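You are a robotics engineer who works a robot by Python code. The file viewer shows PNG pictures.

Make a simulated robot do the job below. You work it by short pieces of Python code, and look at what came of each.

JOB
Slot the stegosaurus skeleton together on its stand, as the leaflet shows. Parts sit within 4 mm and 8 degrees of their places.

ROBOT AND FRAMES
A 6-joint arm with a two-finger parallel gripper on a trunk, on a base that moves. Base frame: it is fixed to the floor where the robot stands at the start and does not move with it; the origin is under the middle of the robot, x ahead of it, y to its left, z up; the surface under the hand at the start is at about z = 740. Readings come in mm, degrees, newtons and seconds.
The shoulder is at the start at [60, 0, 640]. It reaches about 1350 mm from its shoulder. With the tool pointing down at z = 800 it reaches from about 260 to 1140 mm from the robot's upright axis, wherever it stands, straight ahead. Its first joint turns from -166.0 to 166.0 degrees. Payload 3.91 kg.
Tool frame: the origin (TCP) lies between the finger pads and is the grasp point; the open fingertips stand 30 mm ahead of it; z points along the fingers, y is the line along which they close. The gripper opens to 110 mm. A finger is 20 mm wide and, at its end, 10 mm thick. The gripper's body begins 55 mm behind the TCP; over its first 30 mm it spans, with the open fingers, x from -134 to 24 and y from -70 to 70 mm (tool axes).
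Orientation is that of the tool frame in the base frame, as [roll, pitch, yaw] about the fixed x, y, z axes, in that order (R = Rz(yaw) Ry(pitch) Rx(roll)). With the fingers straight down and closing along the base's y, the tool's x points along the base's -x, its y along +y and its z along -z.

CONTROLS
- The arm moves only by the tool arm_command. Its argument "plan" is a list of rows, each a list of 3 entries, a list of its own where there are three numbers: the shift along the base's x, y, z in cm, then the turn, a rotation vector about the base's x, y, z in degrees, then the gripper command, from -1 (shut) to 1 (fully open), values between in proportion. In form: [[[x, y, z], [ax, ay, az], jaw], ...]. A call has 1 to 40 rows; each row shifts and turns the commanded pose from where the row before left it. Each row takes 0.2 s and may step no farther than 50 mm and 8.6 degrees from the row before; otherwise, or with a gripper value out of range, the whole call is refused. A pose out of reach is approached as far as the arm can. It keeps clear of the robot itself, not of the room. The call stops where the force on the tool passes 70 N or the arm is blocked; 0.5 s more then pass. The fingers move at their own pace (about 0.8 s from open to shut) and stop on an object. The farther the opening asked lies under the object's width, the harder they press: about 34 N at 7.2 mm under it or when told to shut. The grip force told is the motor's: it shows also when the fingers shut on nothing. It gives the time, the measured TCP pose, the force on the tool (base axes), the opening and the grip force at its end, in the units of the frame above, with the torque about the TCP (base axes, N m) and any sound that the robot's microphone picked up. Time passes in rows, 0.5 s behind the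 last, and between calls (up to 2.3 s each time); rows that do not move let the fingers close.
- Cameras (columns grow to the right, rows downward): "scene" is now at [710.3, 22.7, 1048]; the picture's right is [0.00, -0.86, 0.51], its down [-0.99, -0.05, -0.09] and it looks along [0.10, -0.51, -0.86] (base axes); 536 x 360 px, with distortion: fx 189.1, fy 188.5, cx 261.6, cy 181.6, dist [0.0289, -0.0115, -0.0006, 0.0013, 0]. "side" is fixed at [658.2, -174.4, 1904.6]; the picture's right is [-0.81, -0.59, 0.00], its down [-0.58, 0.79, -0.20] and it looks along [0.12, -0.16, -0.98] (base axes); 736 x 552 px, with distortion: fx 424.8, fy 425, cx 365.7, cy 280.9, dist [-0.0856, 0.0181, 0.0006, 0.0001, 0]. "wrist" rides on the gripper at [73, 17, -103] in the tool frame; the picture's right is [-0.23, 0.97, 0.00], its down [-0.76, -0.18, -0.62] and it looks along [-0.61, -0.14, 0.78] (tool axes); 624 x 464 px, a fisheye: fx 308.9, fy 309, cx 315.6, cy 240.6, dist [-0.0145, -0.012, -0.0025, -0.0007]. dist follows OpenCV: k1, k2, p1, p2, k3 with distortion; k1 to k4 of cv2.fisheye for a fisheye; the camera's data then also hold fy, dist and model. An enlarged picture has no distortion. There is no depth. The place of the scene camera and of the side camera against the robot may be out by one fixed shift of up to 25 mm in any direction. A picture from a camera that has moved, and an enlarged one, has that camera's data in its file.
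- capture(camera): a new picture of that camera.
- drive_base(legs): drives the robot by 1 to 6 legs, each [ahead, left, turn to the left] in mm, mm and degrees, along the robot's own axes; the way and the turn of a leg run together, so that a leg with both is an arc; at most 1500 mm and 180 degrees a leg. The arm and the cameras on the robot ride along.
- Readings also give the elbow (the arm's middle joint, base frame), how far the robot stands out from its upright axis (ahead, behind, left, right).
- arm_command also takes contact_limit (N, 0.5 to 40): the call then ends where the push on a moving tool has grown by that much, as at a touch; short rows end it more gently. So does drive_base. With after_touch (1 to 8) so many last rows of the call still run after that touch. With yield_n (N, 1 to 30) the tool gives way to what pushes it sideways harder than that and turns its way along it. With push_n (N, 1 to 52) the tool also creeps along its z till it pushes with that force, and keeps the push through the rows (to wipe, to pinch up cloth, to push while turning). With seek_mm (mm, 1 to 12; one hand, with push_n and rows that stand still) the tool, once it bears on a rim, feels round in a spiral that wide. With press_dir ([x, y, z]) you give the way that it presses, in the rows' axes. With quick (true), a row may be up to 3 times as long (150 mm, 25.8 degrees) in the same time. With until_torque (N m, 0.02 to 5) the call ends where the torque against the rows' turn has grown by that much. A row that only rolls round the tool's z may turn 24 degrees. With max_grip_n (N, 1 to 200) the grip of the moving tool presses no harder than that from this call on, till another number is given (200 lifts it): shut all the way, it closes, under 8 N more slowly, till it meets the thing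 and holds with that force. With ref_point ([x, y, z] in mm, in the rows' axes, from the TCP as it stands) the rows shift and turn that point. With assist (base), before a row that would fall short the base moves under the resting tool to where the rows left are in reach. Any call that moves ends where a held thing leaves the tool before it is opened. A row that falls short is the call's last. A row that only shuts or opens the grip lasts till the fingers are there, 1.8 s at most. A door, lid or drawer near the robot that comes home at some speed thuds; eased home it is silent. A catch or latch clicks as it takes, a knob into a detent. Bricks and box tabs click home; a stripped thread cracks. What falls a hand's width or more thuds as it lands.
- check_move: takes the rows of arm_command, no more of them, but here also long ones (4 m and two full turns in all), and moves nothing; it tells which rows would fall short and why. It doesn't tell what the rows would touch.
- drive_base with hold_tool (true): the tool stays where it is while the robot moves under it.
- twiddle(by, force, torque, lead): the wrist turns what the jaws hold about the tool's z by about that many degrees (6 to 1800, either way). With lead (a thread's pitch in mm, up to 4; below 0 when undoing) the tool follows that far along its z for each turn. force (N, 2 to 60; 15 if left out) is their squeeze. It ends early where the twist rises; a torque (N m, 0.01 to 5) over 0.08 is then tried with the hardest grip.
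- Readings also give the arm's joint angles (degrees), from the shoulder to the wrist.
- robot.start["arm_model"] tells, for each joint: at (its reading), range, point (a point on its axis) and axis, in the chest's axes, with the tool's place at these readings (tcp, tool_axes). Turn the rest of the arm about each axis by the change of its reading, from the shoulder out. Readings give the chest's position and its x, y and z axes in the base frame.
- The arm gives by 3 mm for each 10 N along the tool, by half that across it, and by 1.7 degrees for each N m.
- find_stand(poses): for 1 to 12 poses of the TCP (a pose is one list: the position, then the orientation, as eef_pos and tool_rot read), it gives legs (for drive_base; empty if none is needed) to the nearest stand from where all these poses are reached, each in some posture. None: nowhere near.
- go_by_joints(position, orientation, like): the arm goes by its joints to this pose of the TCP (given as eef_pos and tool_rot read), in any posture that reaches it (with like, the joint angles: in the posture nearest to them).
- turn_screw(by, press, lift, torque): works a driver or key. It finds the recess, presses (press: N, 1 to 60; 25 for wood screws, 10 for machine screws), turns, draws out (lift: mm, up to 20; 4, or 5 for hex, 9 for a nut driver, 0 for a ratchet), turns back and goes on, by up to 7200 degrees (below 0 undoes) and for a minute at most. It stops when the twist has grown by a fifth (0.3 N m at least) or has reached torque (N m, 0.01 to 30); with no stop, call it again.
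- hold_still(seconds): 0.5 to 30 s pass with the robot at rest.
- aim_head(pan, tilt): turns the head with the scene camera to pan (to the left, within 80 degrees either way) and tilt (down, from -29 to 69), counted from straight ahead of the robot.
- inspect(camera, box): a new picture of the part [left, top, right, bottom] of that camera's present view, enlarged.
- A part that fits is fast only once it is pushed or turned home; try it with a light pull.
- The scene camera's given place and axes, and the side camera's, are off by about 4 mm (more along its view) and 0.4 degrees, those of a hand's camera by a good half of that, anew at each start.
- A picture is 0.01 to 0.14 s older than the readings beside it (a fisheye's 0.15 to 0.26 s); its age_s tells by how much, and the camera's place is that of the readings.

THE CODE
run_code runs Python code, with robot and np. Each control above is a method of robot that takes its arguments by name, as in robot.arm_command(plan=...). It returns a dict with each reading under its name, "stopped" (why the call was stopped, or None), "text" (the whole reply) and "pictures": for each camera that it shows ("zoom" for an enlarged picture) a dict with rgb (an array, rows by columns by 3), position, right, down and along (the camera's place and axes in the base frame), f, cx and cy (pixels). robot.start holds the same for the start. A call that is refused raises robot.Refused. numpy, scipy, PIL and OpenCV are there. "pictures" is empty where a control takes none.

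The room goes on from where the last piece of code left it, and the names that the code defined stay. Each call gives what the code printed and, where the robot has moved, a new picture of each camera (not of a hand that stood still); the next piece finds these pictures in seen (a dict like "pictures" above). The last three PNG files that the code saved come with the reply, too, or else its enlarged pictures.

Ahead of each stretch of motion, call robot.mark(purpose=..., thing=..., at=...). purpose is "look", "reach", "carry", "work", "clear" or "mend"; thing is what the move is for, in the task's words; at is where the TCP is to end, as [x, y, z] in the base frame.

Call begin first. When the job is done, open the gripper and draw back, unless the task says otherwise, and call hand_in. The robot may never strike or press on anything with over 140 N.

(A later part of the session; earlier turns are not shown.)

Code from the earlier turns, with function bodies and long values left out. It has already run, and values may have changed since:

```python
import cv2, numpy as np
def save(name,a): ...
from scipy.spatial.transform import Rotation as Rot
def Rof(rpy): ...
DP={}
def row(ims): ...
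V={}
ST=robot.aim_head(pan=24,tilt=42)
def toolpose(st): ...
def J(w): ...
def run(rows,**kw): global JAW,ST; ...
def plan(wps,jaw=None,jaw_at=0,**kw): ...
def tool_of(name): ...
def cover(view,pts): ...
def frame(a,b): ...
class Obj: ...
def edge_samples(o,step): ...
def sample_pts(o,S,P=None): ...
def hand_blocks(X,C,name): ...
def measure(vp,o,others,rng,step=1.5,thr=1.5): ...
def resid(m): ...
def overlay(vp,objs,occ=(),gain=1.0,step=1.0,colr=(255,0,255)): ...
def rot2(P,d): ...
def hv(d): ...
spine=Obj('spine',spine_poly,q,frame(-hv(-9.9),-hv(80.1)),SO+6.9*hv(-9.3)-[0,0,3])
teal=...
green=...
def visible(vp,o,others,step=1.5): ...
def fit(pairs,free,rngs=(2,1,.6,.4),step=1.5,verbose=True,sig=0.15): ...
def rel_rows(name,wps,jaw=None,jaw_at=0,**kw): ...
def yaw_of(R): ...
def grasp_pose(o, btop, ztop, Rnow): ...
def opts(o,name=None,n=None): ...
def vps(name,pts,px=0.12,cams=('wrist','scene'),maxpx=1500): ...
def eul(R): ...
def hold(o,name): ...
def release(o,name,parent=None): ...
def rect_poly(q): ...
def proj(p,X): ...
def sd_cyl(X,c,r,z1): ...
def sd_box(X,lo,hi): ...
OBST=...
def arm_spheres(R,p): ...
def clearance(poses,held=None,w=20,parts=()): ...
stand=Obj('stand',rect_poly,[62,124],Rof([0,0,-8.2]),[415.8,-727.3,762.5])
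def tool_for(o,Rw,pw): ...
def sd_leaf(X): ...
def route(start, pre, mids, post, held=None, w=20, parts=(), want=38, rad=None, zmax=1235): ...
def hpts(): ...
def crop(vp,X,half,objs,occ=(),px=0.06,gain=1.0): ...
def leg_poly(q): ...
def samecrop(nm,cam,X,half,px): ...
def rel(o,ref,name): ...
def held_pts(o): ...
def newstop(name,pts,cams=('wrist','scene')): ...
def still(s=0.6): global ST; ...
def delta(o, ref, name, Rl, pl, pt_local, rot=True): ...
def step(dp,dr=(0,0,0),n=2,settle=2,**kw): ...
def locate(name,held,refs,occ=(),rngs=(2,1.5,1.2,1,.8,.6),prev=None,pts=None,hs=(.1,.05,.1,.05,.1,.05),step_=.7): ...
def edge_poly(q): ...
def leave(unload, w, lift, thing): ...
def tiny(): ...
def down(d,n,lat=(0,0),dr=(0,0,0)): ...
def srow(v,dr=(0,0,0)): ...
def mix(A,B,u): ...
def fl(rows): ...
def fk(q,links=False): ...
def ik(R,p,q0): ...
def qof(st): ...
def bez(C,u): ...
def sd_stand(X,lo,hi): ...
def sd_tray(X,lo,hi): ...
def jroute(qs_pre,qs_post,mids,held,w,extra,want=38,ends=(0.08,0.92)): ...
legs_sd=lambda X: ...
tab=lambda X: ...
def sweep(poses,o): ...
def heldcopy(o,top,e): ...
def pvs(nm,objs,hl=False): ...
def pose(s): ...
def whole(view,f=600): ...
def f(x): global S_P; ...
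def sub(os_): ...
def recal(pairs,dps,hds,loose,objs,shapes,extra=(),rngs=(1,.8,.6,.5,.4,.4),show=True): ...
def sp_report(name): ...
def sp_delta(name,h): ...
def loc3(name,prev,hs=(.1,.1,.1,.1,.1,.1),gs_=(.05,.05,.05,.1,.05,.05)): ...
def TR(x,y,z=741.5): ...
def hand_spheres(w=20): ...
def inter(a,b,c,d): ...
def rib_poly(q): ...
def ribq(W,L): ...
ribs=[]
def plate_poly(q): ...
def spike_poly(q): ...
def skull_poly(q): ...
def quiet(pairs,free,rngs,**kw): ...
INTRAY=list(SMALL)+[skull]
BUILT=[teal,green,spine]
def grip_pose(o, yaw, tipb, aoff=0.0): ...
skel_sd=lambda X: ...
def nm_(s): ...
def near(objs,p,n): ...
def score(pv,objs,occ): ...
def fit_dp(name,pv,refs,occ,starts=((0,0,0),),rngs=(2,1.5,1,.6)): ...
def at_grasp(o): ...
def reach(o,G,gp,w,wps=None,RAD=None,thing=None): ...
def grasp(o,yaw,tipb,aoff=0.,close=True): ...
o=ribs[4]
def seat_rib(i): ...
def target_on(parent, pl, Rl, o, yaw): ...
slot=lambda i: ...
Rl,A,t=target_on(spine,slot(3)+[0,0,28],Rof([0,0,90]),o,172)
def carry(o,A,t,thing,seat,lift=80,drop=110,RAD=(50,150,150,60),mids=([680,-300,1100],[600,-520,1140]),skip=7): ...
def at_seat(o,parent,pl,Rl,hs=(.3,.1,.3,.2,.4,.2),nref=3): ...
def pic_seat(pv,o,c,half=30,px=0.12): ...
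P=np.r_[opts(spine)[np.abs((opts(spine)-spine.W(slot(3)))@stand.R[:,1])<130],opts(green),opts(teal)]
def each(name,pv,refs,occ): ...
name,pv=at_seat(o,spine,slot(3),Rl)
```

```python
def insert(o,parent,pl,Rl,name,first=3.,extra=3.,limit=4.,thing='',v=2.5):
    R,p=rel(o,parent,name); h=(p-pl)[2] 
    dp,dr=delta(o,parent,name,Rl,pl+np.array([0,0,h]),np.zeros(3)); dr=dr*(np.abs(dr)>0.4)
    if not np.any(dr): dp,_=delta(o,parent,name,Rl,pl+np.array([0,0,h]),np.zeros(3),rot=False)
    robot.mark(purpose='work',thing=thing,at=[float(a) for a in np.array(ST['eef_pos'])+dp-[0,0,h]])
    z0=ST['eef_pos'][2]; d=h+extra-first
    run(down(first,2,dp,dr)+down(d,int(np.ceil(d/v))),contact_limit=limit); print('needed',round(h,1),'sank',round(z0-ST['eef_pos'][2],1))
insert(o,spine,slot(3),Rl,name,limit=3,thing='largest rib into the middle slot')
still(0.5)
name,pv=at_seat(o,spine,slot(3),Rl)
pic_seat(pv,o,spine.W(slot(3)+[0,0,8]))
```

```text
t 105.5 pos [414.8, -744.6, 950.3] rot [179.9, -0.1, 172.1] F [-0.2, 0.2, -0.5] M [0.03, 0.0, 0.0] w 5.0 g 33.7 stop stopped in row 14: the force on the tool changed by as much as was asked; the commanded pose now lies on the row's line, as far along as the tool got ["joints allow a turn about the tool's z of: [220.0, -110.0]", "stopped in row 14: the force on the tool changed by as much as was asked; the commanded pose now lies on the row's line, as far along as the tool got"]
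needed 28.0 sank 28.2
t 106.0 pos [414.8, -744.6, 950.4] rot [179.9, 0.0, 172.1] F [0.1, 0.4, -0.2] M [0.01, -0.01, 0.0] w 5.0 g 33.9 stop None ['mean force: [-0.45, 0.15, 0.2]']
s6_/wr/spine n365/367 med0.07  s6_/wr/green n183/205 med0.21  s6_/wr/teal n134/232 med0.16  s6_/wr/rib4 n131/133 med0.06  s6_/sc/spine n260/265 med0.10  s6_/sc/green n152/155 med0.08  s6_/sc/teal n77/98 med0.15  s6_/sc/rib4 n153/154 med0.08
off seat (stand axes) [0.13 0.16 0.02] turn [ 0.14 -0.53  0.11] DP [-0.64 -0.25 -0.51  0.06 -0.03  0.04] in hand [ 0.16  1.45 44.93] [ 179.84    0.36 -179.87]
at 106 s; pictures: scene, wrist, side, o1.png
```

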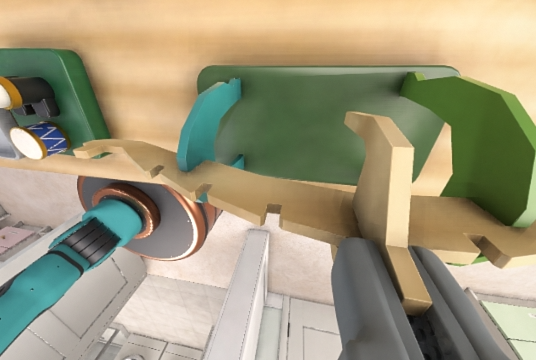

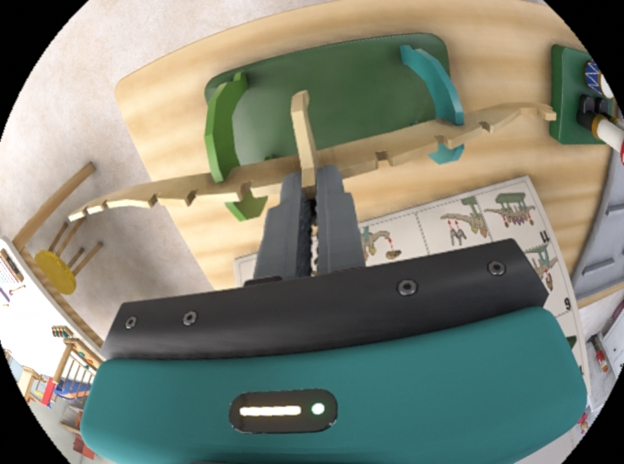

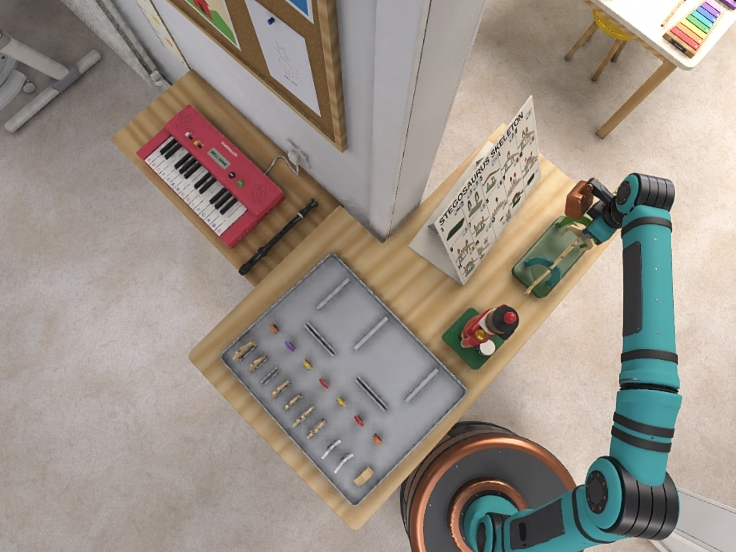

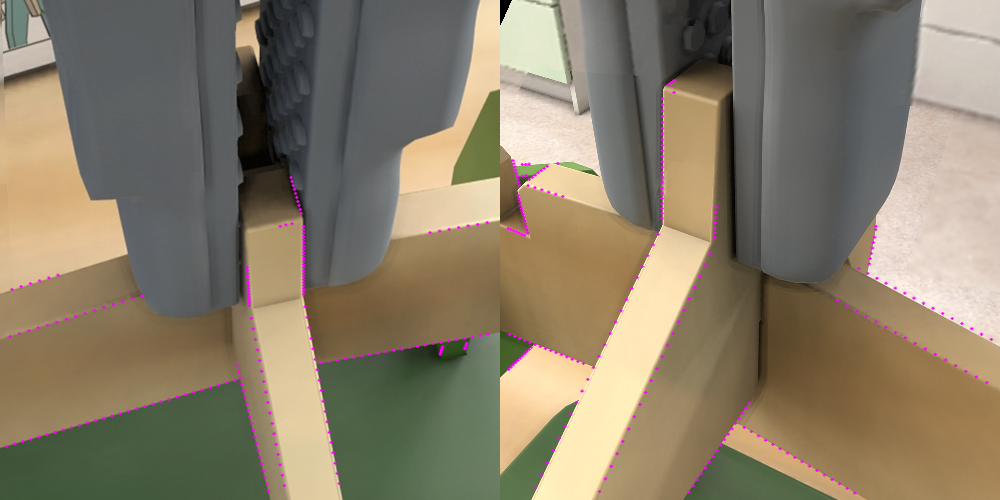

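```python
def finish(o,parent,name,thing,press=2.5,w=18,lift=45):
    if press: run(down(press,1))
    release(o,name,parent); BUILT.append(o)
    leave([0,0,press],w,np.array([0,0,float(lift)]),thing)
def reach(o,G,gp,w,wps=None,RAD=None,thing=None,mids=([590,-490,1130],[660,-300,1090]),pre=None):
    if wps is None:
        R0,p0=toolpose(ST); RAD=[150,150,50] if pre is None else [40,150,150,50]
        wps=route((R0,p0),[] if pre is None else [(R0,p0+pre)],[(mix(R0,G,.2),mids[0]),(mix(R0,G,.5),mids[1])],[(G,gp+[0,0,105]),(G,gp)],None,w=w,rad=RAD)
    rows,poses=plan(wps,jaw=J(w),jaw_at=0.5,rad=RAD,a1=7); cl=clearance(poses,None,w); 
    c2=clearance(poses[:-4],None,w,parts=INTRAY)[0]; c3=clearance(poses,None,w,parts=BUILT)[0]
    m2=min((v[0],k) for k,v in c2.items() if k not in OBST); m3=min((v[0],k) for k,v in c3.items() if k not in OBST); print(cl,'tray',m2,'built',m3)
    assert min(v[0] for v in cl[0].values())>25 and len(rows)<=40 and m2[0]>4 and m3[0]>8
    c=robot.check_move(plan=fl(rows))['text']; assert 'every row' in c,c
    robot.mark(purpose='reach',thing=thing,at=[float(a) for a in gp])
    st=run(rows); assert not st['stopped']; still(0.5)
def carry(o,A,t,thing,seat,lift=80,drop=110,RAD=(50,150,150,60),mids=([680,-300,1100],[600,-520,1140]),us=(.55,.85)):
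    R0,p0=toolpose(ST); RAD=list(RAD)
    wps=route((R0,p0),[(R0,p0+[0,0,lift])],[(mix(R0,A,us[0]),mids[0]),(mix(R0,A,us[1]),mids[1])],[(A,t+[0,0,drop]),(A,t)],o,w=8,rad=RAD)
    rows,poses=plan(wps,rad=RAD,a1=7); cl=clearance(poses,o,8)
    c2=clearance(poses,o,8,parts=INTRAY)[0]; c3=clearance(poses[:-3],o,8,parts=BUILT)[0]
    m2=min([(v[0],k) for k,v in c2.items() if k not in OBST]+[(999,'')]); m3=min((v[0],k) for k,v in c3.items() if k not in OBST); print(cl,'tray',m2,'built',m3)
    assert min(v[0] for v in cl[0].values())>25 and len(rows)<=40 and m2[0]>4 and m3[0]>4
    c=robot.check_move(plan=fl(rows))['text']; assert 'every row' in c,c
    robot.mark(purpose='carry',thing=thing,at=[float(a) for a in t-[0,0,seat]])
    st=run(rows); assert not st['stopped']; still(0.5)
def brief(st): print('t',st['clock'],st['eef_pos'],st['tool_rot'],'F',st['wrist_force'],'w',st['width'],'g',st['grip_force'],(st['stopped'] or '')[:22],[l for l in st['text'].split('\n') if l.startswith(('mean','sound','heard','the tool')) or 'click' in l or 'thud' in l])
def fetch_rib(o,i,thing,tipb):
    G,gp=grip_pose(o,260,tipb); reach(o,G,gp,24,thing=thing)
    grasp(o,260,tipb)
    Rl,A,t=target_on(spine,slot(i)+[0,0,28],Rof([0,0,90]),o,172)
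    carry(o,A,t,thing,28); o.zmin=None
    name,pv=at_seat(o,spine,slot(i),Rl); return Rl,name,pv
finish(o,spine,name,'largest rib')
o=ribs[1]; i=2
Rl,name,pv=fetch_rib(o,i,'second-largest rib, front',16)
pic_seat(pv,o,spine.W(slot(i)+[0,0,14]))
```

```text
t 106.5 [414.6, -744.2, 950.1] [-180.0, 0.0, 172.1] F [0.8, 0.2, 4.6] w 5.0 g 33.6  []
t 108.2 [416.2, -745.2, 996.8] [179.9, -0.1, 172.1] F [0.2, 0.2, 0.1] w 18.2 g 0.0  []
via [[584.0, -476.0, 1123.0], [612.0, -370.0, 1084.0]]
({'nut': (38, 11, 21), 'leaf': (134, 7, 16), 'door': (106, 8, 18)}, 998, 26) tray (51, 'rib1') built (31, 'rib4')
t 114.2 [719.9, 36.2, 841.2] [-179.9, 0.1, -100.4] F [-0.9, -0.6, 0.0] w 24.2 g 0.0  []
t 114.7 [720.6, 34.9, 840.6] [180.0, 0.1, -100.4] F [-0.4, -0.2, -0.1] w 24.2 g 0.2  ['mean force: [-0.14, -0.42, -0.12]']
g7_/wr/rib1 n204/204 med0.05  g7_/wr/rib0 n196/201 med0.08  g7_/wr/rib2 n132/136 med0.07  g7_/sc/rib1 n155/215 med0.24  g7_/sc/rib0 n36/185 med0.14  g7_/sc/rib2 n125/134 med0.11
off (tool) [ 4.63 -2.06 -1.03] [-0.28 -0.01  0.18] DP [ 0.97  2.69 -0.02  0.04  0.01  0.01]
t 115.5 [722.0, 30.0, 842.1] [180.0, 0.1, -100.4] F [-0.2, 0.1, -0.2] w 5.2 g 33.9  []
h8_/wr/rib1 n89/89 med0.05  h8_/sc/rib1 n103/104 med0.05
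in hand [ 1.76  1.44 45.87] [-179.73    0.18   -0.08] tips at b [-1.41 -0.1  16.18]
via [[652.0, -364.0, 1070.0], [585.0, -496.0, 1077.0]]
({'nut': (34, 13, 56), 'leaf': (76, 14, 137), 'door': (89, 13, 18)}, 1013, 26) tray (23, 'rib0') built (21, 'spine')
t 121.8 [423.0, -709.3, 970.7] [-179.9, -0.1, 171.5] F [-0.2, -0.4, -0.2] w 5.2 g 33.8  []
t 122.3 [423.0, -709.4, 970.5] [-180.0, -0.1, 171.5] F [-1.0, 1.1, -0.3] w 5.2 g 34.0  ['mean force: [-0.3, 0.09, -0.05]']
s9_/wr/spine n348/362 med0.11  s9_/wr/rib4 n232/238 med0.07  s9_/wr/teal n224/263 med0.19  s9_/wr/green n182/222 med0.13  s9_/wr/rib1 n150/151 med0.04  s9_/sc/spine n296/298 med0.12  s9_/sc/rib4 n184/192 med0.14  s9_/sc/teal n249/275 med0.16  s9_/sc/green n133/136 med0.15  s9_/sc/rib1 n201/202 med0.08
off seat (stand axes) [ 1.67 -0.39 25.91] turn [ 0.1  -0.13 -0.14] DP [1.01 0.88 0.29 0.18 0.06 0.1 ] in hand [ 1.78  1.5  46.05] [-179.94   -0.01    0.02]
at 122 s; pictures: scene, wrist, side, o1.png
```

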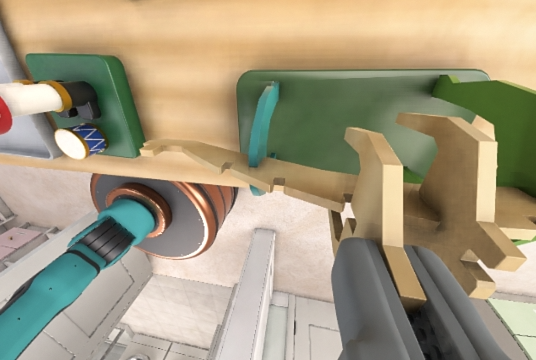

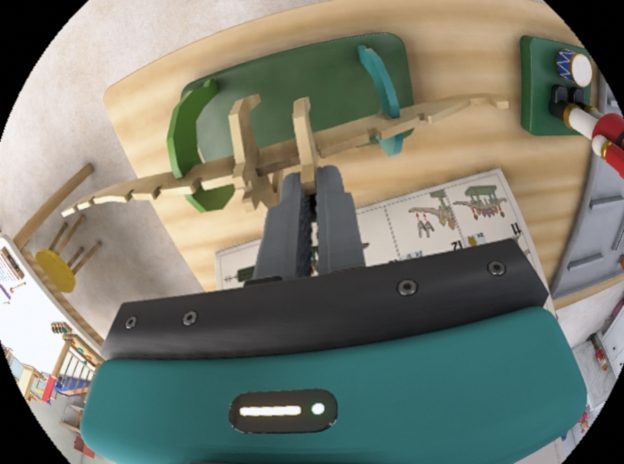

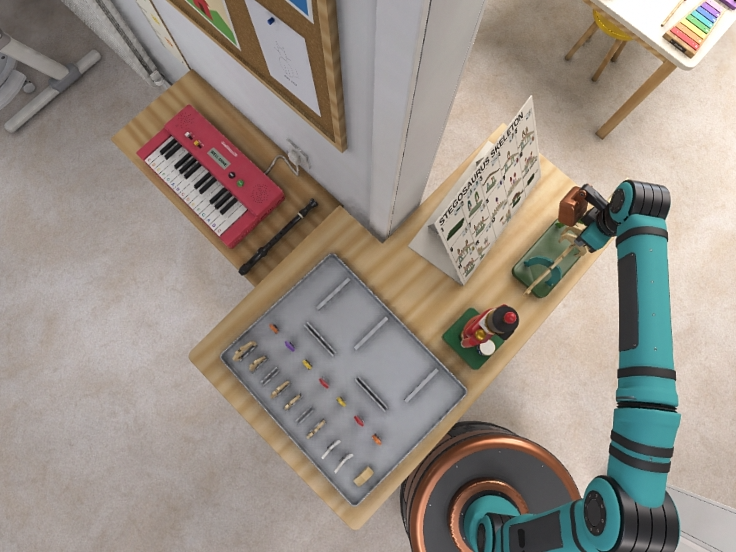

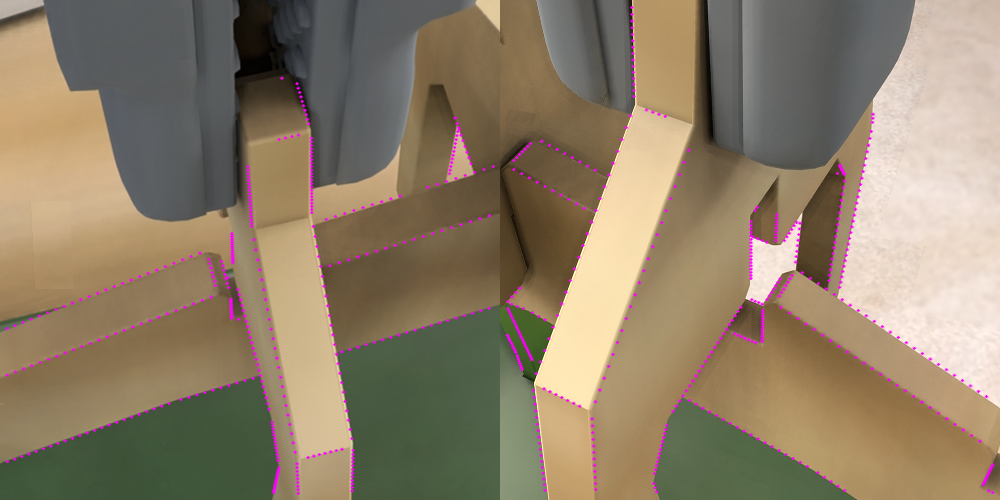

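```python
_still=still
def still(s=1.0): _still(max(s,0.9))
def seat(o,parent,pl,Rl,name,thing,limit=6,extra=3.5,tol=1.2):
    insert(o,parent,pl,Rl,name,limit=limit,extra=extra,thing=thing); _still(0.6)
    name,pv=at_seat(o,parent,pl,Rl); R,p=rel(o,parent,name)
    return name,pv,abs((p-pl)[2])<tol
name,pv,ok=seat(o,spine,slot(i),Rl,name,'rib into its slot'); print(ok)
pic_seat(pv,o,spine.W(slot(i)+[0,0,8]),px=0.16)
```

```text
t 125.2 [420.8, -708.7, 945.8] [-180.0, -0.1, 171.5] F [-0.3, 0.3, 2.6] w 5.2 g 34.4  []
needed 25.9 sank 24.7
t 125.8 [420.9, -708.5, 945.8] [-180.0, -0.1, 171.5] F [0.4, 0.3, 3.4] w 5.2 g 33.9  ['mean force: [-0.08, -0.07, 3.67]']
s10_/wr/spine n294/305 med0.13  s10_/wr/rib4 n211/214 med0.07  s10_/wr/teal n228/250 med0.15  s10_/wr/green n172/200 med0.09  s10_/wr/rib1 n140/142 med0.04  s10_/sc/spine n217/227 med0.14  s10_/sc/rib4 n85/86 med0.13  s10_/sc/teal n220/265 med0.11  s10_/sc/green n143/159 med0.15  s10_/sc/rib1 n144/144 med0.09
off seat (stand axes) [-0.23 -0.34  0.02] turn [-0.03 -0.16 -0.19] DP [-0.77 -0.79  0.21 -0.07  0.15 -0.07] in hand [ 1.8   1.49 46.09] [-179.93   -0.05   -0.  ]
True
at 126 s; pictures: scene, wrist, side, o1.png
```

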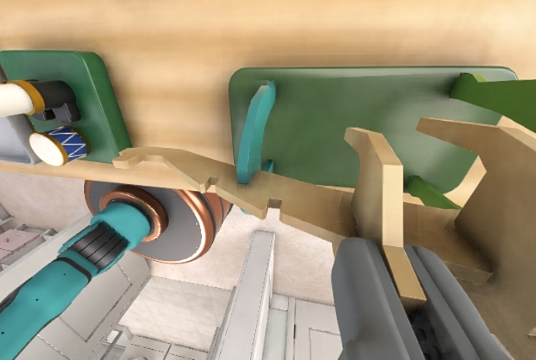

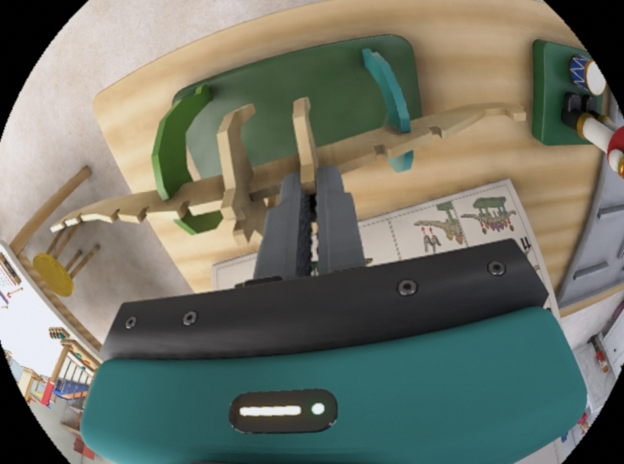

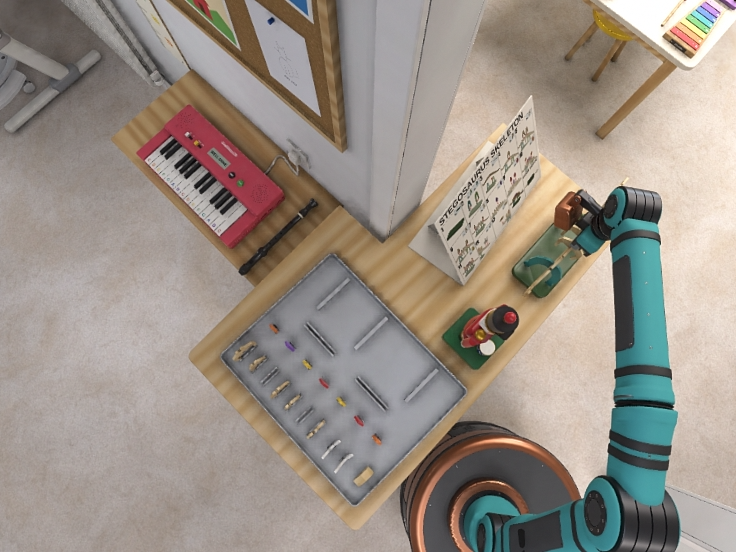

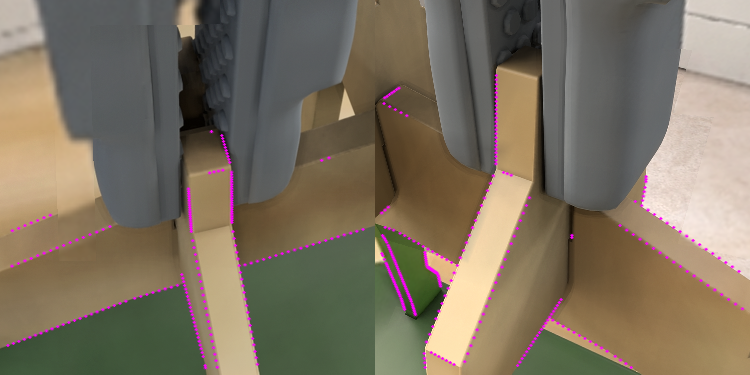

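```python
def at_seat(o,parent,pl,Rl,hs=(.3,.1,.3,.2,.4,.2),nref=3,rad=95,verbose=False):
    name=nm_('s'); c=parent.W(pl); others=[x for x in near([b for b in BUILT if b is not spine],c,nref)]
    if parent is not spine and parent not in others: others.append(parent)
    Ps=opts(spine); P=np.concatenate([Ps[np.linalg.norm(Ps-c,axis=1)<rad]]+[opts(x)[np.linalg.norm(opts(x)-c,axis=1)<rad] for x in others]); refs=[spine]+others
    newstop(name,np.r_[held_pts(o),P]); pv=vps(name,np.r_[opts(o,name),P],maxpx=1900); occ=[b for b in BUILT if b not in refs]
    fit([(v,[o],BUILT) for v in pv],[(o.d,None,hs)],rngs=(1,.6,.4),verbose=False); o.bake()
    Rt=tool_of(name)[0]
    fit_dp(name,pv,refs,occ+[o],starts=(Rt[:,0]*0,Rt[:,1]*1.5,-Rt[:,1]*1.5,Rt[:,0]*1.5,-Rt[:,0]*1.5))
    prs=[(v,refs+[o],occ) for v in pv]
    fit(prs,[(DP[name],None,[2,2,2,.12,.12,.12],np.r_[DP[name][:3],0,0,0]),(o.d,None,hs),(spine.d,None,[.05,.05,.03,.15,.03,.03])]+[(x.d,None,[.08,.08,.08,.15,.1,.1] if x in (teal,green) else [.15,.15,.1,.6,.6,.6]) for x in others],rngs=(.8,.6,.4,.4),step=1.,verbose=verbose)
    for x in refs+[o]: x.bake()
    q=[]
    for v in pv:
        ms=[m for x in refs+[o] for m in [measure(v,x,refs+[o]+occ,0.4)] if m is not None and len(m['S'])]
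        q.append('%s %.0f%% %.2f'%(v.view.cam,100*sum(len(m['S']) for m in ms)/sum(m['tot'] for m in ms),np.median(np.abs(np.concatenate([resid(m) for m in ms])))))
    R,p=rel(o,parent,name); A=parent.pose()[0]
    print(q,'off seat',stand.R.T@A@(p-pl),'turn',stand.R.T@A@np.degrees(Rot.from_matrix(R@Rl.T).as_rotvec()),'DP',DP[name][:3],'in hand',o.p,eul(o.R))
    return name,pv
def fetch_rib(o,i,thing,tipb):
    G,gp=grip_pose(o,260,tipb); reach(o,G,gp-[0,1.5,0],24,thing=thing)
    grasp(o,260,tipb)
    Rl,A,t=target_on(spine,slot(i)+[0,0,29],Rof([0,0,90]),o,172)
    carry(o,A,t+[-1,0.5,0],thing,29); o.zmin=None
    name,pv=at_seat(o,spine,slot(i),Rl); return Rl,name,pv
def lined(o,parent,pl,name,lim=4): R,p=rel(o,parent,name); return np.abs((p-pl)[:2]).max()<lim
finish(o,spine,name,'second-largest rib, front',press=0)
o=ribs[6]; i=4
Rl,name,pv=fetch_rib(o,i,'second-largest rib, rear',16)
if lined(o,spine,slot(i),name):
    name,pv,ok=seat(o,spine,slot(i),Rl,name,'rib into its slot'); print(ok)
pic_seat(pv,o,spine.W(slot(i)+[0,0,8]),px=0.16)
```

```text
t 127.5 [420.7, -708.8, 989.5] [-180.0, -0.1, 171.5] F [-0.2, -0.1, 0.3] w 18.3 g 0.1  []
via [[562.0, -508.0, 1122.0], [749.0, -276.0, 989.0]]
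({'nut': (39, 7, 14), 'leaf': (93, 9, 7), 'door': (85, 8, 18)}, 1015, 26) tray (52, 'rib6') built (31, 'rib4')
t 133.9 [949.3, -9.9, 839.5] [-180.0, -0.2, -99.9] F [-0.1, -0.1, 0.7] w 24.5 g 0.1  []
t 134.8 [949.3, -9.9, 839.5] [-180.0, -0.2, -99.9] F [-0.7, 0.7, 0.6] w 24.5 g 0.1  ['mean force: [0.27, 0.04, 0.09]']
g11_/wr/rib6 n196/202 med0.06  g11_/wr/rib5 n167/168 med0.09  g11_/wr/orange6 n51/53 med0.11  g11_/sc/rib6 n189/208 med0.08  g11_/sc/rib5 n167/167 med0.11  g11_/sc/orange6 n10/12 med0.06
off (tool) [-0.08  1.14 -2.41] [-0.09 -0.05 -0.19] DP [ 0.89  1.24  0.74  0.02  0.02 -0.  ]
t 135.4 [949.0, -10.2, 841.9] [179.9, -0.2, -99.9] F [-0.1, 0.3, 0.0] w 5.5 g 34.1  []
h12_/wr/rib6 n81/84 med0.06  h12_/sc/rib6 n103/108 med0.06
in hand [ 0.78  1.66 43.96] [179.69  -0.07   0.21] tips at b [-0.5  -0.04 14.26]
via [[720.0, -358.0, 993.0], [504.0, -634.0, 1129.0]]
({'nut': (41, 14, 186), 'leaf': (45, 15, 137), 'door': (62, 11, 8)}, 1064, 29) tray (29, 'rib5') built (21, 'spine')
t 142.0 [410.6, -782.1, 976.0] [-179.4, 0.0, 172.1] F [-0.8, 0.2, 0.1] w 5.3 g 33.7  []
t 142.9 [410.6, -782.1, 976.0] [-179.4, 0.0, 172.1] F [-0.9, -0.1, 0.3] w 5.3 g 33.5  ['mean force: [0.14, 0.11, 0.13]']
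['wrist 98% 0.06', 'scene 98% 0.07'] off seat [ 0.51  0.92 29.46] turn [-0.47 -0.34  0.12] DP [-1.38 -1.33  1.01] in hand [ 0.82  1.52 44.1 ] [-179.93   -0.21    0.11]
t 146.4 [409.1, -782.7, 947.4] [179.9, -0.1, 172.1] F [0.4, -1.0, 2.4] w 5.3 g 33.9 stopped in row 14: the []
needed 29.5 sank 28.6
t 147.0 [409.0, -782.7, 947.3] [179.9, -0.1, 172.1] F [0.4, -0.5, 2.6] w 5.3 g 34.7  ['mean force: [-0.08, 0.41, 2.28]']
['wrist 98% 0.06', 'scene 96% 0.07'] off seat [0.12 0.07 0.04] turn [ 0.02 -0.25  0.08] DP [-1.22 -0.71  0.7 ] in hand [ 0.8   1.5  44.13] [-179.89   -0.26    0.13]
True
at 147 s; pictures: scene, wrist, side, o1.png
```

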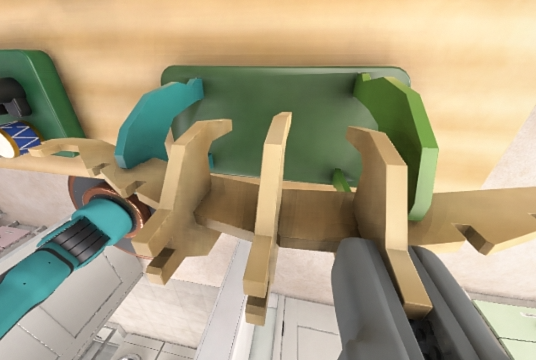

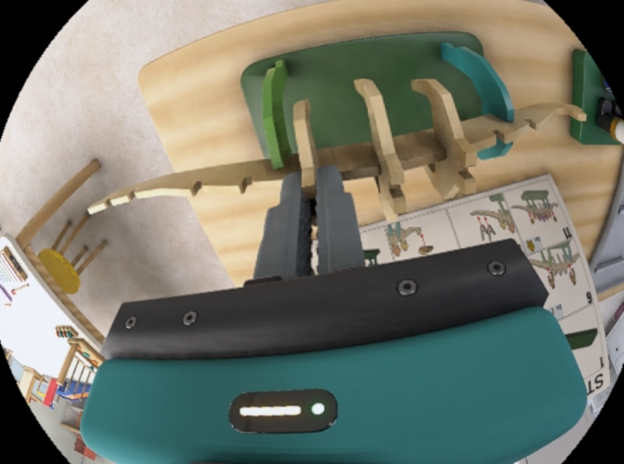

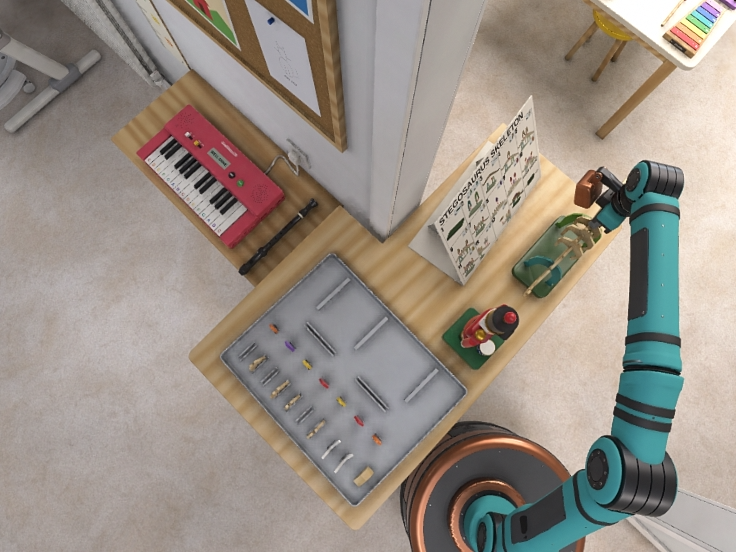

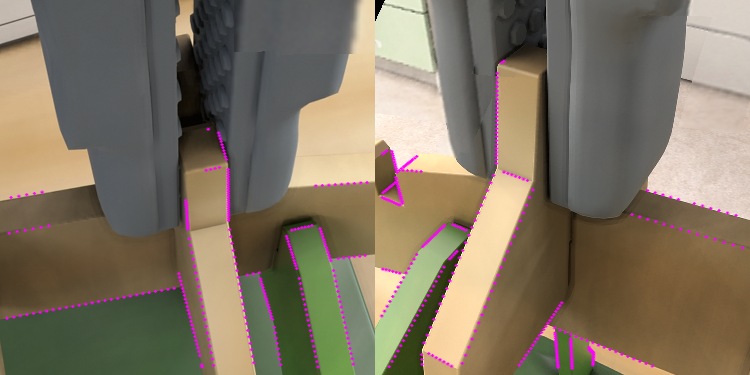

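```python
finish(o,spine,name,'second-largest rib, rear',press=0)
o=ribs[0]; i=1
Rl,name,pv=fetch_rib(o,i,'third-size rib, front',18.5)
if lined(o,spine,slot(i),name):
    name,pv,ok=seat(o,spine,slot(i),Rl,name,'rib into its slot'); print(ok)
pic_seat(pv,o,spine.W(slot(i)+[0,0,8]),px=0.16)
```

```text
t 148.7 [410.4, -783.1, 990.9] [179.9, -0.1, 172.1] F [0.4, 0.3, 0.3] w 18.3 g 0.1  []
via [[574.0, -476.0, 1117.0], [642.0, -376.0, 1072.0]]
({'nut': (38, 8, 14), 'leaf': (121, 10, 7), 'door': (104, 9, 18)}, 1021, 27) tray (52, 'rib0') built (25, 'rib4')
t 154.9 [678.0, 41.4, 833.3] [-179.6, -0.1, -100.1] F [0.6, -0.8, -0.4] w 24.5 g 0.1  []
t 155.8 [678.3, 39.3, 832.3] [-179.6, -0.1, -100.1] F [0.3, 0.8, 0.2] w 24.5 g 0.0  ['mean force: [0.12, 0.06, 0.23]']
g15_/wr/rib0 n194/196 med0.08  g15_/wr/spike1 n118/123 med0.14  g15_/wr/rib2 n168/172 med0.06  g15_/sc/rib0 n194/194 med0.06  g15_/sc/spike1 n111/118 med0.13  g15_/sc/rib2 n55/56 med0.17
off (tool) [ 2.52  0.93 -1.06] [-0.04  0.24  0.18] DP [ 0.43  2.69 -0.07  0.04  0.13 -0.02]
t 156.5 [677.1, 38.2, 833.9] [-179.8, 0.0, -99.8] F [-0.6, -0.1, -0.3] w 5.5 g 34.1  []
h16_/wr/rib0 n92/92 med0.10  h16_/sc/rib0 n103/103 med0.05
in hand [ 0.92  1.69 48.1 ] [179.55   0.02   0.14] tips at b [-0.61 -0.07 18.4 ]
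via [[672.0, -249.0, 1012.0], [593.0, -508.0, 1133.0]]
({'nut': (35, 13, 56), 'leaf': (94, 14, 141), 'door': (84, 14, 18)}, 999, 26) tray (47, 'spike1') built (23, 'spine')
t 163.0 [422.8, -668.2, 967.2] [-179.1, 0.1, 171.8] F [1.2, -0.6, 0.0] w 5.3 g 33.8  []
t 163.9 [422.8, -668.4, 967.1] [-179.1, 0.1, 171.8] F [-0.5, -0.3, 0.2] w 5.3 g 33.8  ['mean force: [0.26, 0.11, -0.12]']
['wrist 97% 0.06', 'scene 97% 0.09'] off seat [-1.92  0.23 30.72] turn [-0.58 -0.25 -0.33] DP [ 0.9  -0.08  1.23] in hand [ 0.96  1.54 48.24] [179.98  -0.07   0.18]
t 167.6 [426.1, -671.2, 936.2] [-179.7, 0.1, 171.8] F [-0.7, 0.0, 3.0] w 5.3 g 34.0 stopped in row 15: the []
needed 30.7 sank 30.9
t 168.2 [426.1, -671.1, 936.2] [-179.7, 0.1, 171.8] F [-0.6, 1.2, 2.3] w 5.3 g 34.0  ['mean force: [-0.66, 0.93, 2.89]']
['wrist 96% 0.06', 'scene 94% 0.08'] off seat [ 0.18 -0.35 -0.2 ] turn [-0.03 -0.1  -0.27] DP [-0.12  0.56  1.59] in hand [ 1.    1.44 48.44] [-179.93   -0.08    0.31]
True
at 168 s; pictures: scene, wrist, side, o1.png
```

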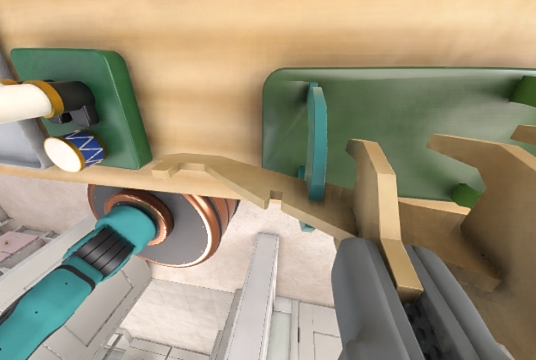

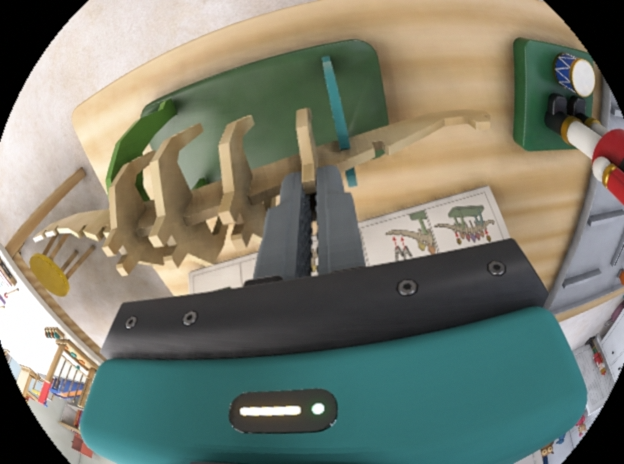

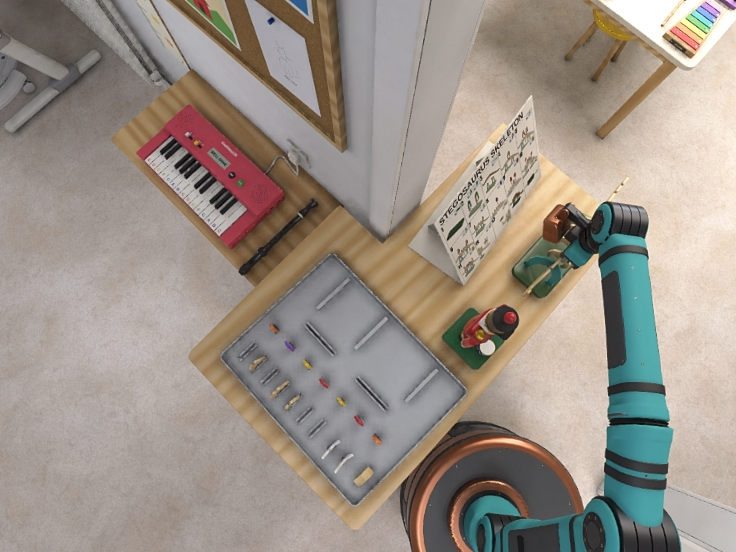

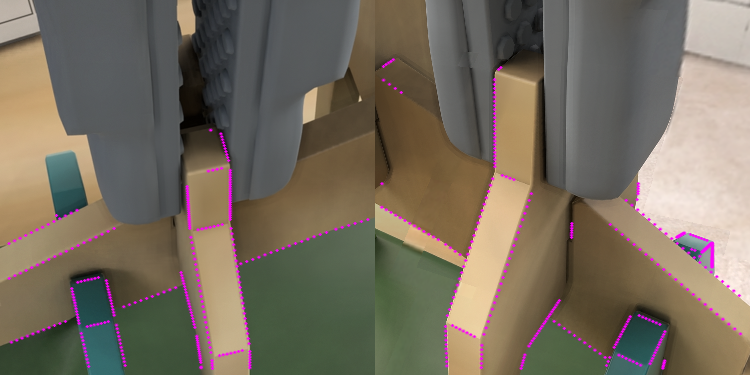

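```python
finish(o,spine,name,'third-size rib, front',press=0,lift=52)
o=ribs[3]; i=5
Rl,name,pv=fetch_rib(o,i,'third-size rib, rear',18.5)
if lined(o,spine,slot(i),name):
    name,pv,ok=seat(o,spine,slot(i),Rl,name,'rib into its slot',limit=3,extra=2); print(ok)
pic_seat(pv,o,spine.W(slot(i)+[0,0,8]),px=0.16); print(spine.p,eul(spine.R))
```

```text
t 169.9 [427.7, -671.1, 987.5] [-179.8, 0.1, 171.8] F [-0.7, -0.2, 0.4] w 18.2 g 0.1  []
via [[583.0, -478.0, 1120.0], [616.0, -418.0, 1080.0]]
({'nut': (39, 6, 14), 'leaf': (115, 9, 7), 'door': (102, 7, 18)}, 971, 25) tray (54, 'rib3') built (34, 'rib1')
t 175.9 [810.2, 13.3, 835.2] [179.9, -0.2, -100.2] F [0.2, 0.1, 0.0] w 24.0 g 0.1  []
t 176.8 [812.8, 13.1, 835.6] [179.9, -0.2, -100.2] F [0.3, -0.6, 0.4] w 24.0 g 0.0  ['mean force: [-0.27, -0.01, 0.09]']
g19_/wr/rib3 n195/197 med0.06  g19_/wr/rib2 n166/167 med0.13  g19_/wr/rib5 n169/172 med0.08  g19_/sc/rib3 n194/194 med0.11  g19_/sc/rib2 n160/163 med0.09  g19_/sc/rib5 n51/51 med0.15
off (tool) [-1.06 -1.07  1.85] [ 0.12 -0.24  0.06] DP [ 0.55  1.45  0.8  -0.    0.05  0.08]
t 177.5 [813.7, 12.7, 833.2] [179.8, -0.2, -100.2] F [0.1, 0.2, 1.2] w 5.3 g 33.6  []
h20_/wr/rib3 n81/81 med0.04  h20_/sc/rib3 n115/115 med0.02
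in hand [-0.61  1.46 48.59] [179.98  -0.22  -0.04] tips at b [ 0.84 -0.17 18.89]
via [[702.0, -292.0, 1028.0], [556.0, -554.0, 1110.0]]
({'nut': (39, 13, 21), 'leaf': (79, 14, 141), 'door': (82, 14, 18)}, 1085, 29) tray (25, 'rib2') built (24, 'spine')
t 184.4 [402.8, -817.2, 970.2] [-179.7, 0.0, 171.6] F [0.1, -0.3, -0.1] w 5.3 g 33.7  []
t 185.3 [402.8, -817.3, 970.2] [-179.7, 0.0, 171.6] F [0.4, -0.3, 1.1] w 5.3 g 34.1  ['mean force: [-0.03, -0.11, -0.13]']
['wrist 99% 0.06', 'scene 97% 0.08'] off seat [-1.36  1.4  28.21] turn [-0.2  -0.36 -0.27] DP [-0.33 -0.97  0.44] in hand [-0.69  1.46 48.43] [-179.88   -0.32    0.12]
t 188.6 [403.4, -818.6, 941.7] [-179.7, 0.0, 171.6] F [0.2, -0.5, -0.1] w 5.3 g 34.3 stopped in row 13: the []
needed 28.2 sank 28.5
t 189.2 [403.4, -818.5, 941.8] [-179.7, 0.0, 171.6] F [-0.4, 0.2, -0.3] w 5.3 g 33.8  ['mean force: [-0.21, -0.03, 0.04]']
['wrist 97% 0.07', 'scene 95% 0.07'] off seat [ 0.05 -0.02 -0.09] turn [-0.25 -0.38 -0.37] DP [ 0.25 -1.89  0.71] in hand [-0.64  1.4  48.53] [-179.85   -0.34    0.14]
True
[ -0.09 -19.6  106.18] [ -0.02  -0.2  -90.02]
at 189 s; pictures: scene, wrist, side, o1.png
```

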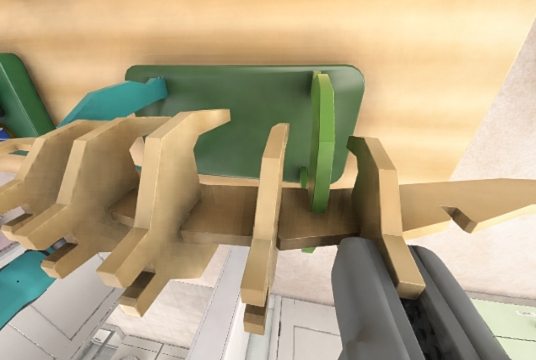

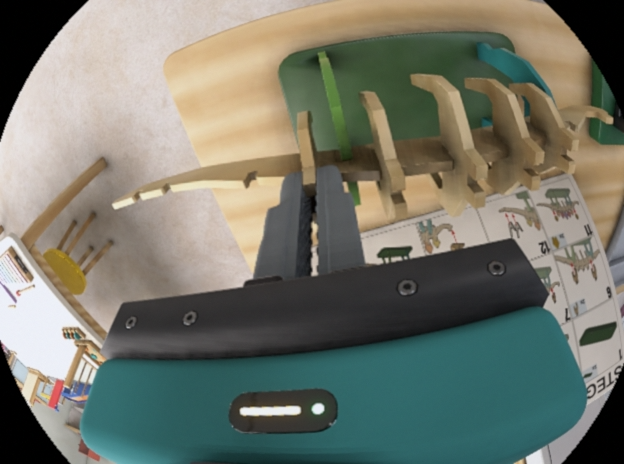

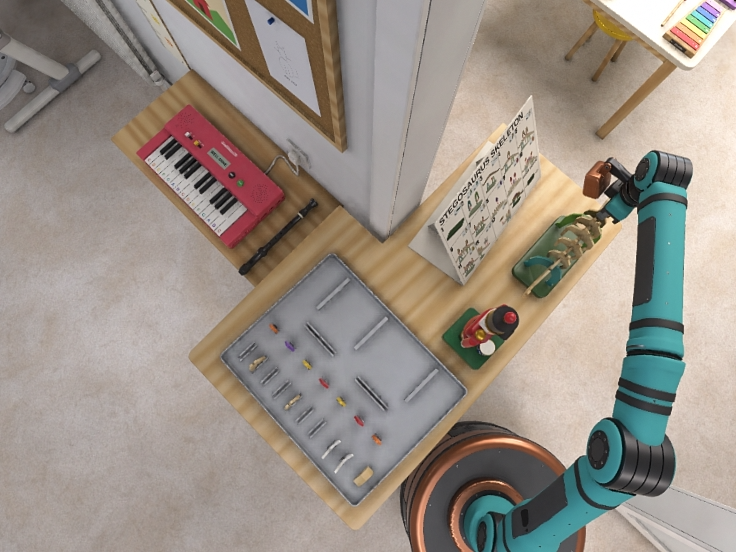

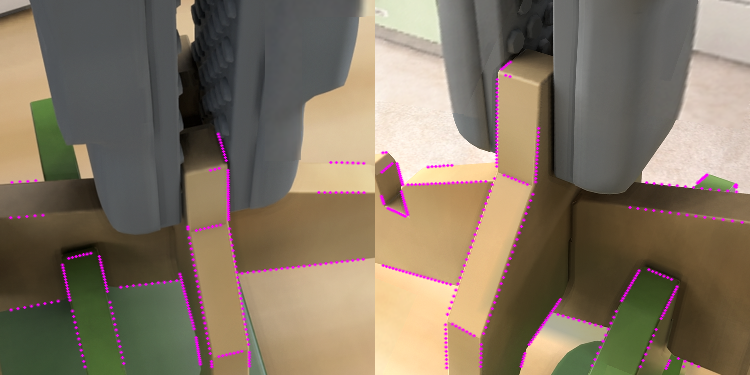

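```python
finish(o,spine,name,'third-size rib, rear',press=0,lift=52)
o=ribs[2]; i=0
Rl,name,pv=fetch_rib(o,i,'smallest rib, front',20)
if lined(o,spine,slot(i),name):
    name,pv,ok=seat(o,spine,slot(i),Rl,name,'rib into its slot',limit=3,extra=2); print(ok)
pic_seat(pv,o,spine.W(slot(i)+[0,0,8]),px=0.16); print(spine.p,eul(spine.R))
```

```text
t 191.0 [404.3, -818.5, 994.8] [-179.8, -0.1, 171.6] F [0.0, -0.6, 0.7] w 18.1 g 0.2  []
via [[573.0, -479.0, 1117.0], [628.0, -378.0, 1076.0]]
({'nut': (38, 9, 14), 'leaf': (125, 11, 7), 'door': (109, 9, 18)}, 1047, 27) tray (56, 'rib2') built (30, 'rib6')
t 197.3 [767.2, 24.4, 821.9] [-179.6, 0.4, -100.0] F [-0.6, 0.3, 0.0] w 24.5 g 0.1  []
t 198.2 [767.3, 22.4, 822.5] [-179.6, 0.4, -100.0] F [0.3, 0.2, 0.1] w 24.5 g 0.1  ['mean force: [0.12, 0.04, 0.03]']
g23_/wr/rib2 n155/155 med0.07  g23_/wr/red3 n13/13 med0.11  g23_/wr/yellow4 n66/66 med0.07  g23_/sc/rib2 n160/160 med0.09  g23_/sc/red3 n12/12 med0.06  g23_/sc/yellow4 n32/32 med0.07
off (tool) [ 0.8   0.27 -1.67] [-0.39  0.4  -0.2 ] DP [ 1.86  0.63  0.57 -0.    0.    0.13]
t 198.9 [767.5, 23.2, 824.8] [-179.7, 0.3, -99.8] F [-0.6, 0.2, 0.0] w 5.2 g 34.5  []
h24_/wr/rib2 n74/74 med0.06  h24_/sc/rib2 n81/81 med0.03
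in hand [ 1.28  1.64 49.14] [179.72  -0.03   0.  ] tips at b [-0.99 -0.07 19.43]
via [[640.0, -409.0, 1090.0], [537.0, -518.0, 1113.0]]
({'nut': (38, 15, 14), 'leaf': (108, 13, 147), 'door': (104, 14, 18)}, 971, 25) tray (51, 'red3') built (32, 'spine')
t 204.8 [430.1, -634.1, 949.9] [-179.3, -0.4, 171.9] F [-0.1, -0.2, -0.5] w 5.2 g 34.2  []
t 205.7 [430.3, -633.7, 949.9] [-179.4, -0.4, 171.9] F [-0.3, -0.7, -0.4] w 5.2 g 33.9  ['mean force: [0.11, 0.21, -0.18]']
['wrist 95% 0.06', 'scene 92% 0.09'] off seat [-1.49 -2.23 29.86] turn [-0.35  0.87 -0.02] DP [ 0.05 -0.03 -0.2 ] in hand [ 1.68  1.63 48.95] [179.93   0.4   -0.06]
t 209.2 [430.5, -630.2, 922.4] [-179.3, 0.4, 171.8] F [1.2, -0.6, 0.3] w 5.2 g 33.8 stopped in row 14: the []
needed 29.8 sank 27.5
t 209.8 [430.5, -630.2, 922.5] [-179.3, 0.4, 171.8] F [-0.2, -0.4, -0.1] w 5.2 g 33.7  ['mean force: [-0.29, -0.19, -0.12]']
['wrist 94% 0.06', 'scene 88% 0.09'] off seat [-0.17  0.2   0.39] turn [-0.26 -0.14 -0.13] DP [ 0.73 -1.82 -0.39] in hand [ 1.71  1.61 49.05] [179.94   0.27   0.03]
True
[ -0.09 -19.6  106.18] [  0.08  -0.2  -90.02]
at 210 s; pictures: scene, wrist, side, o1.png
```

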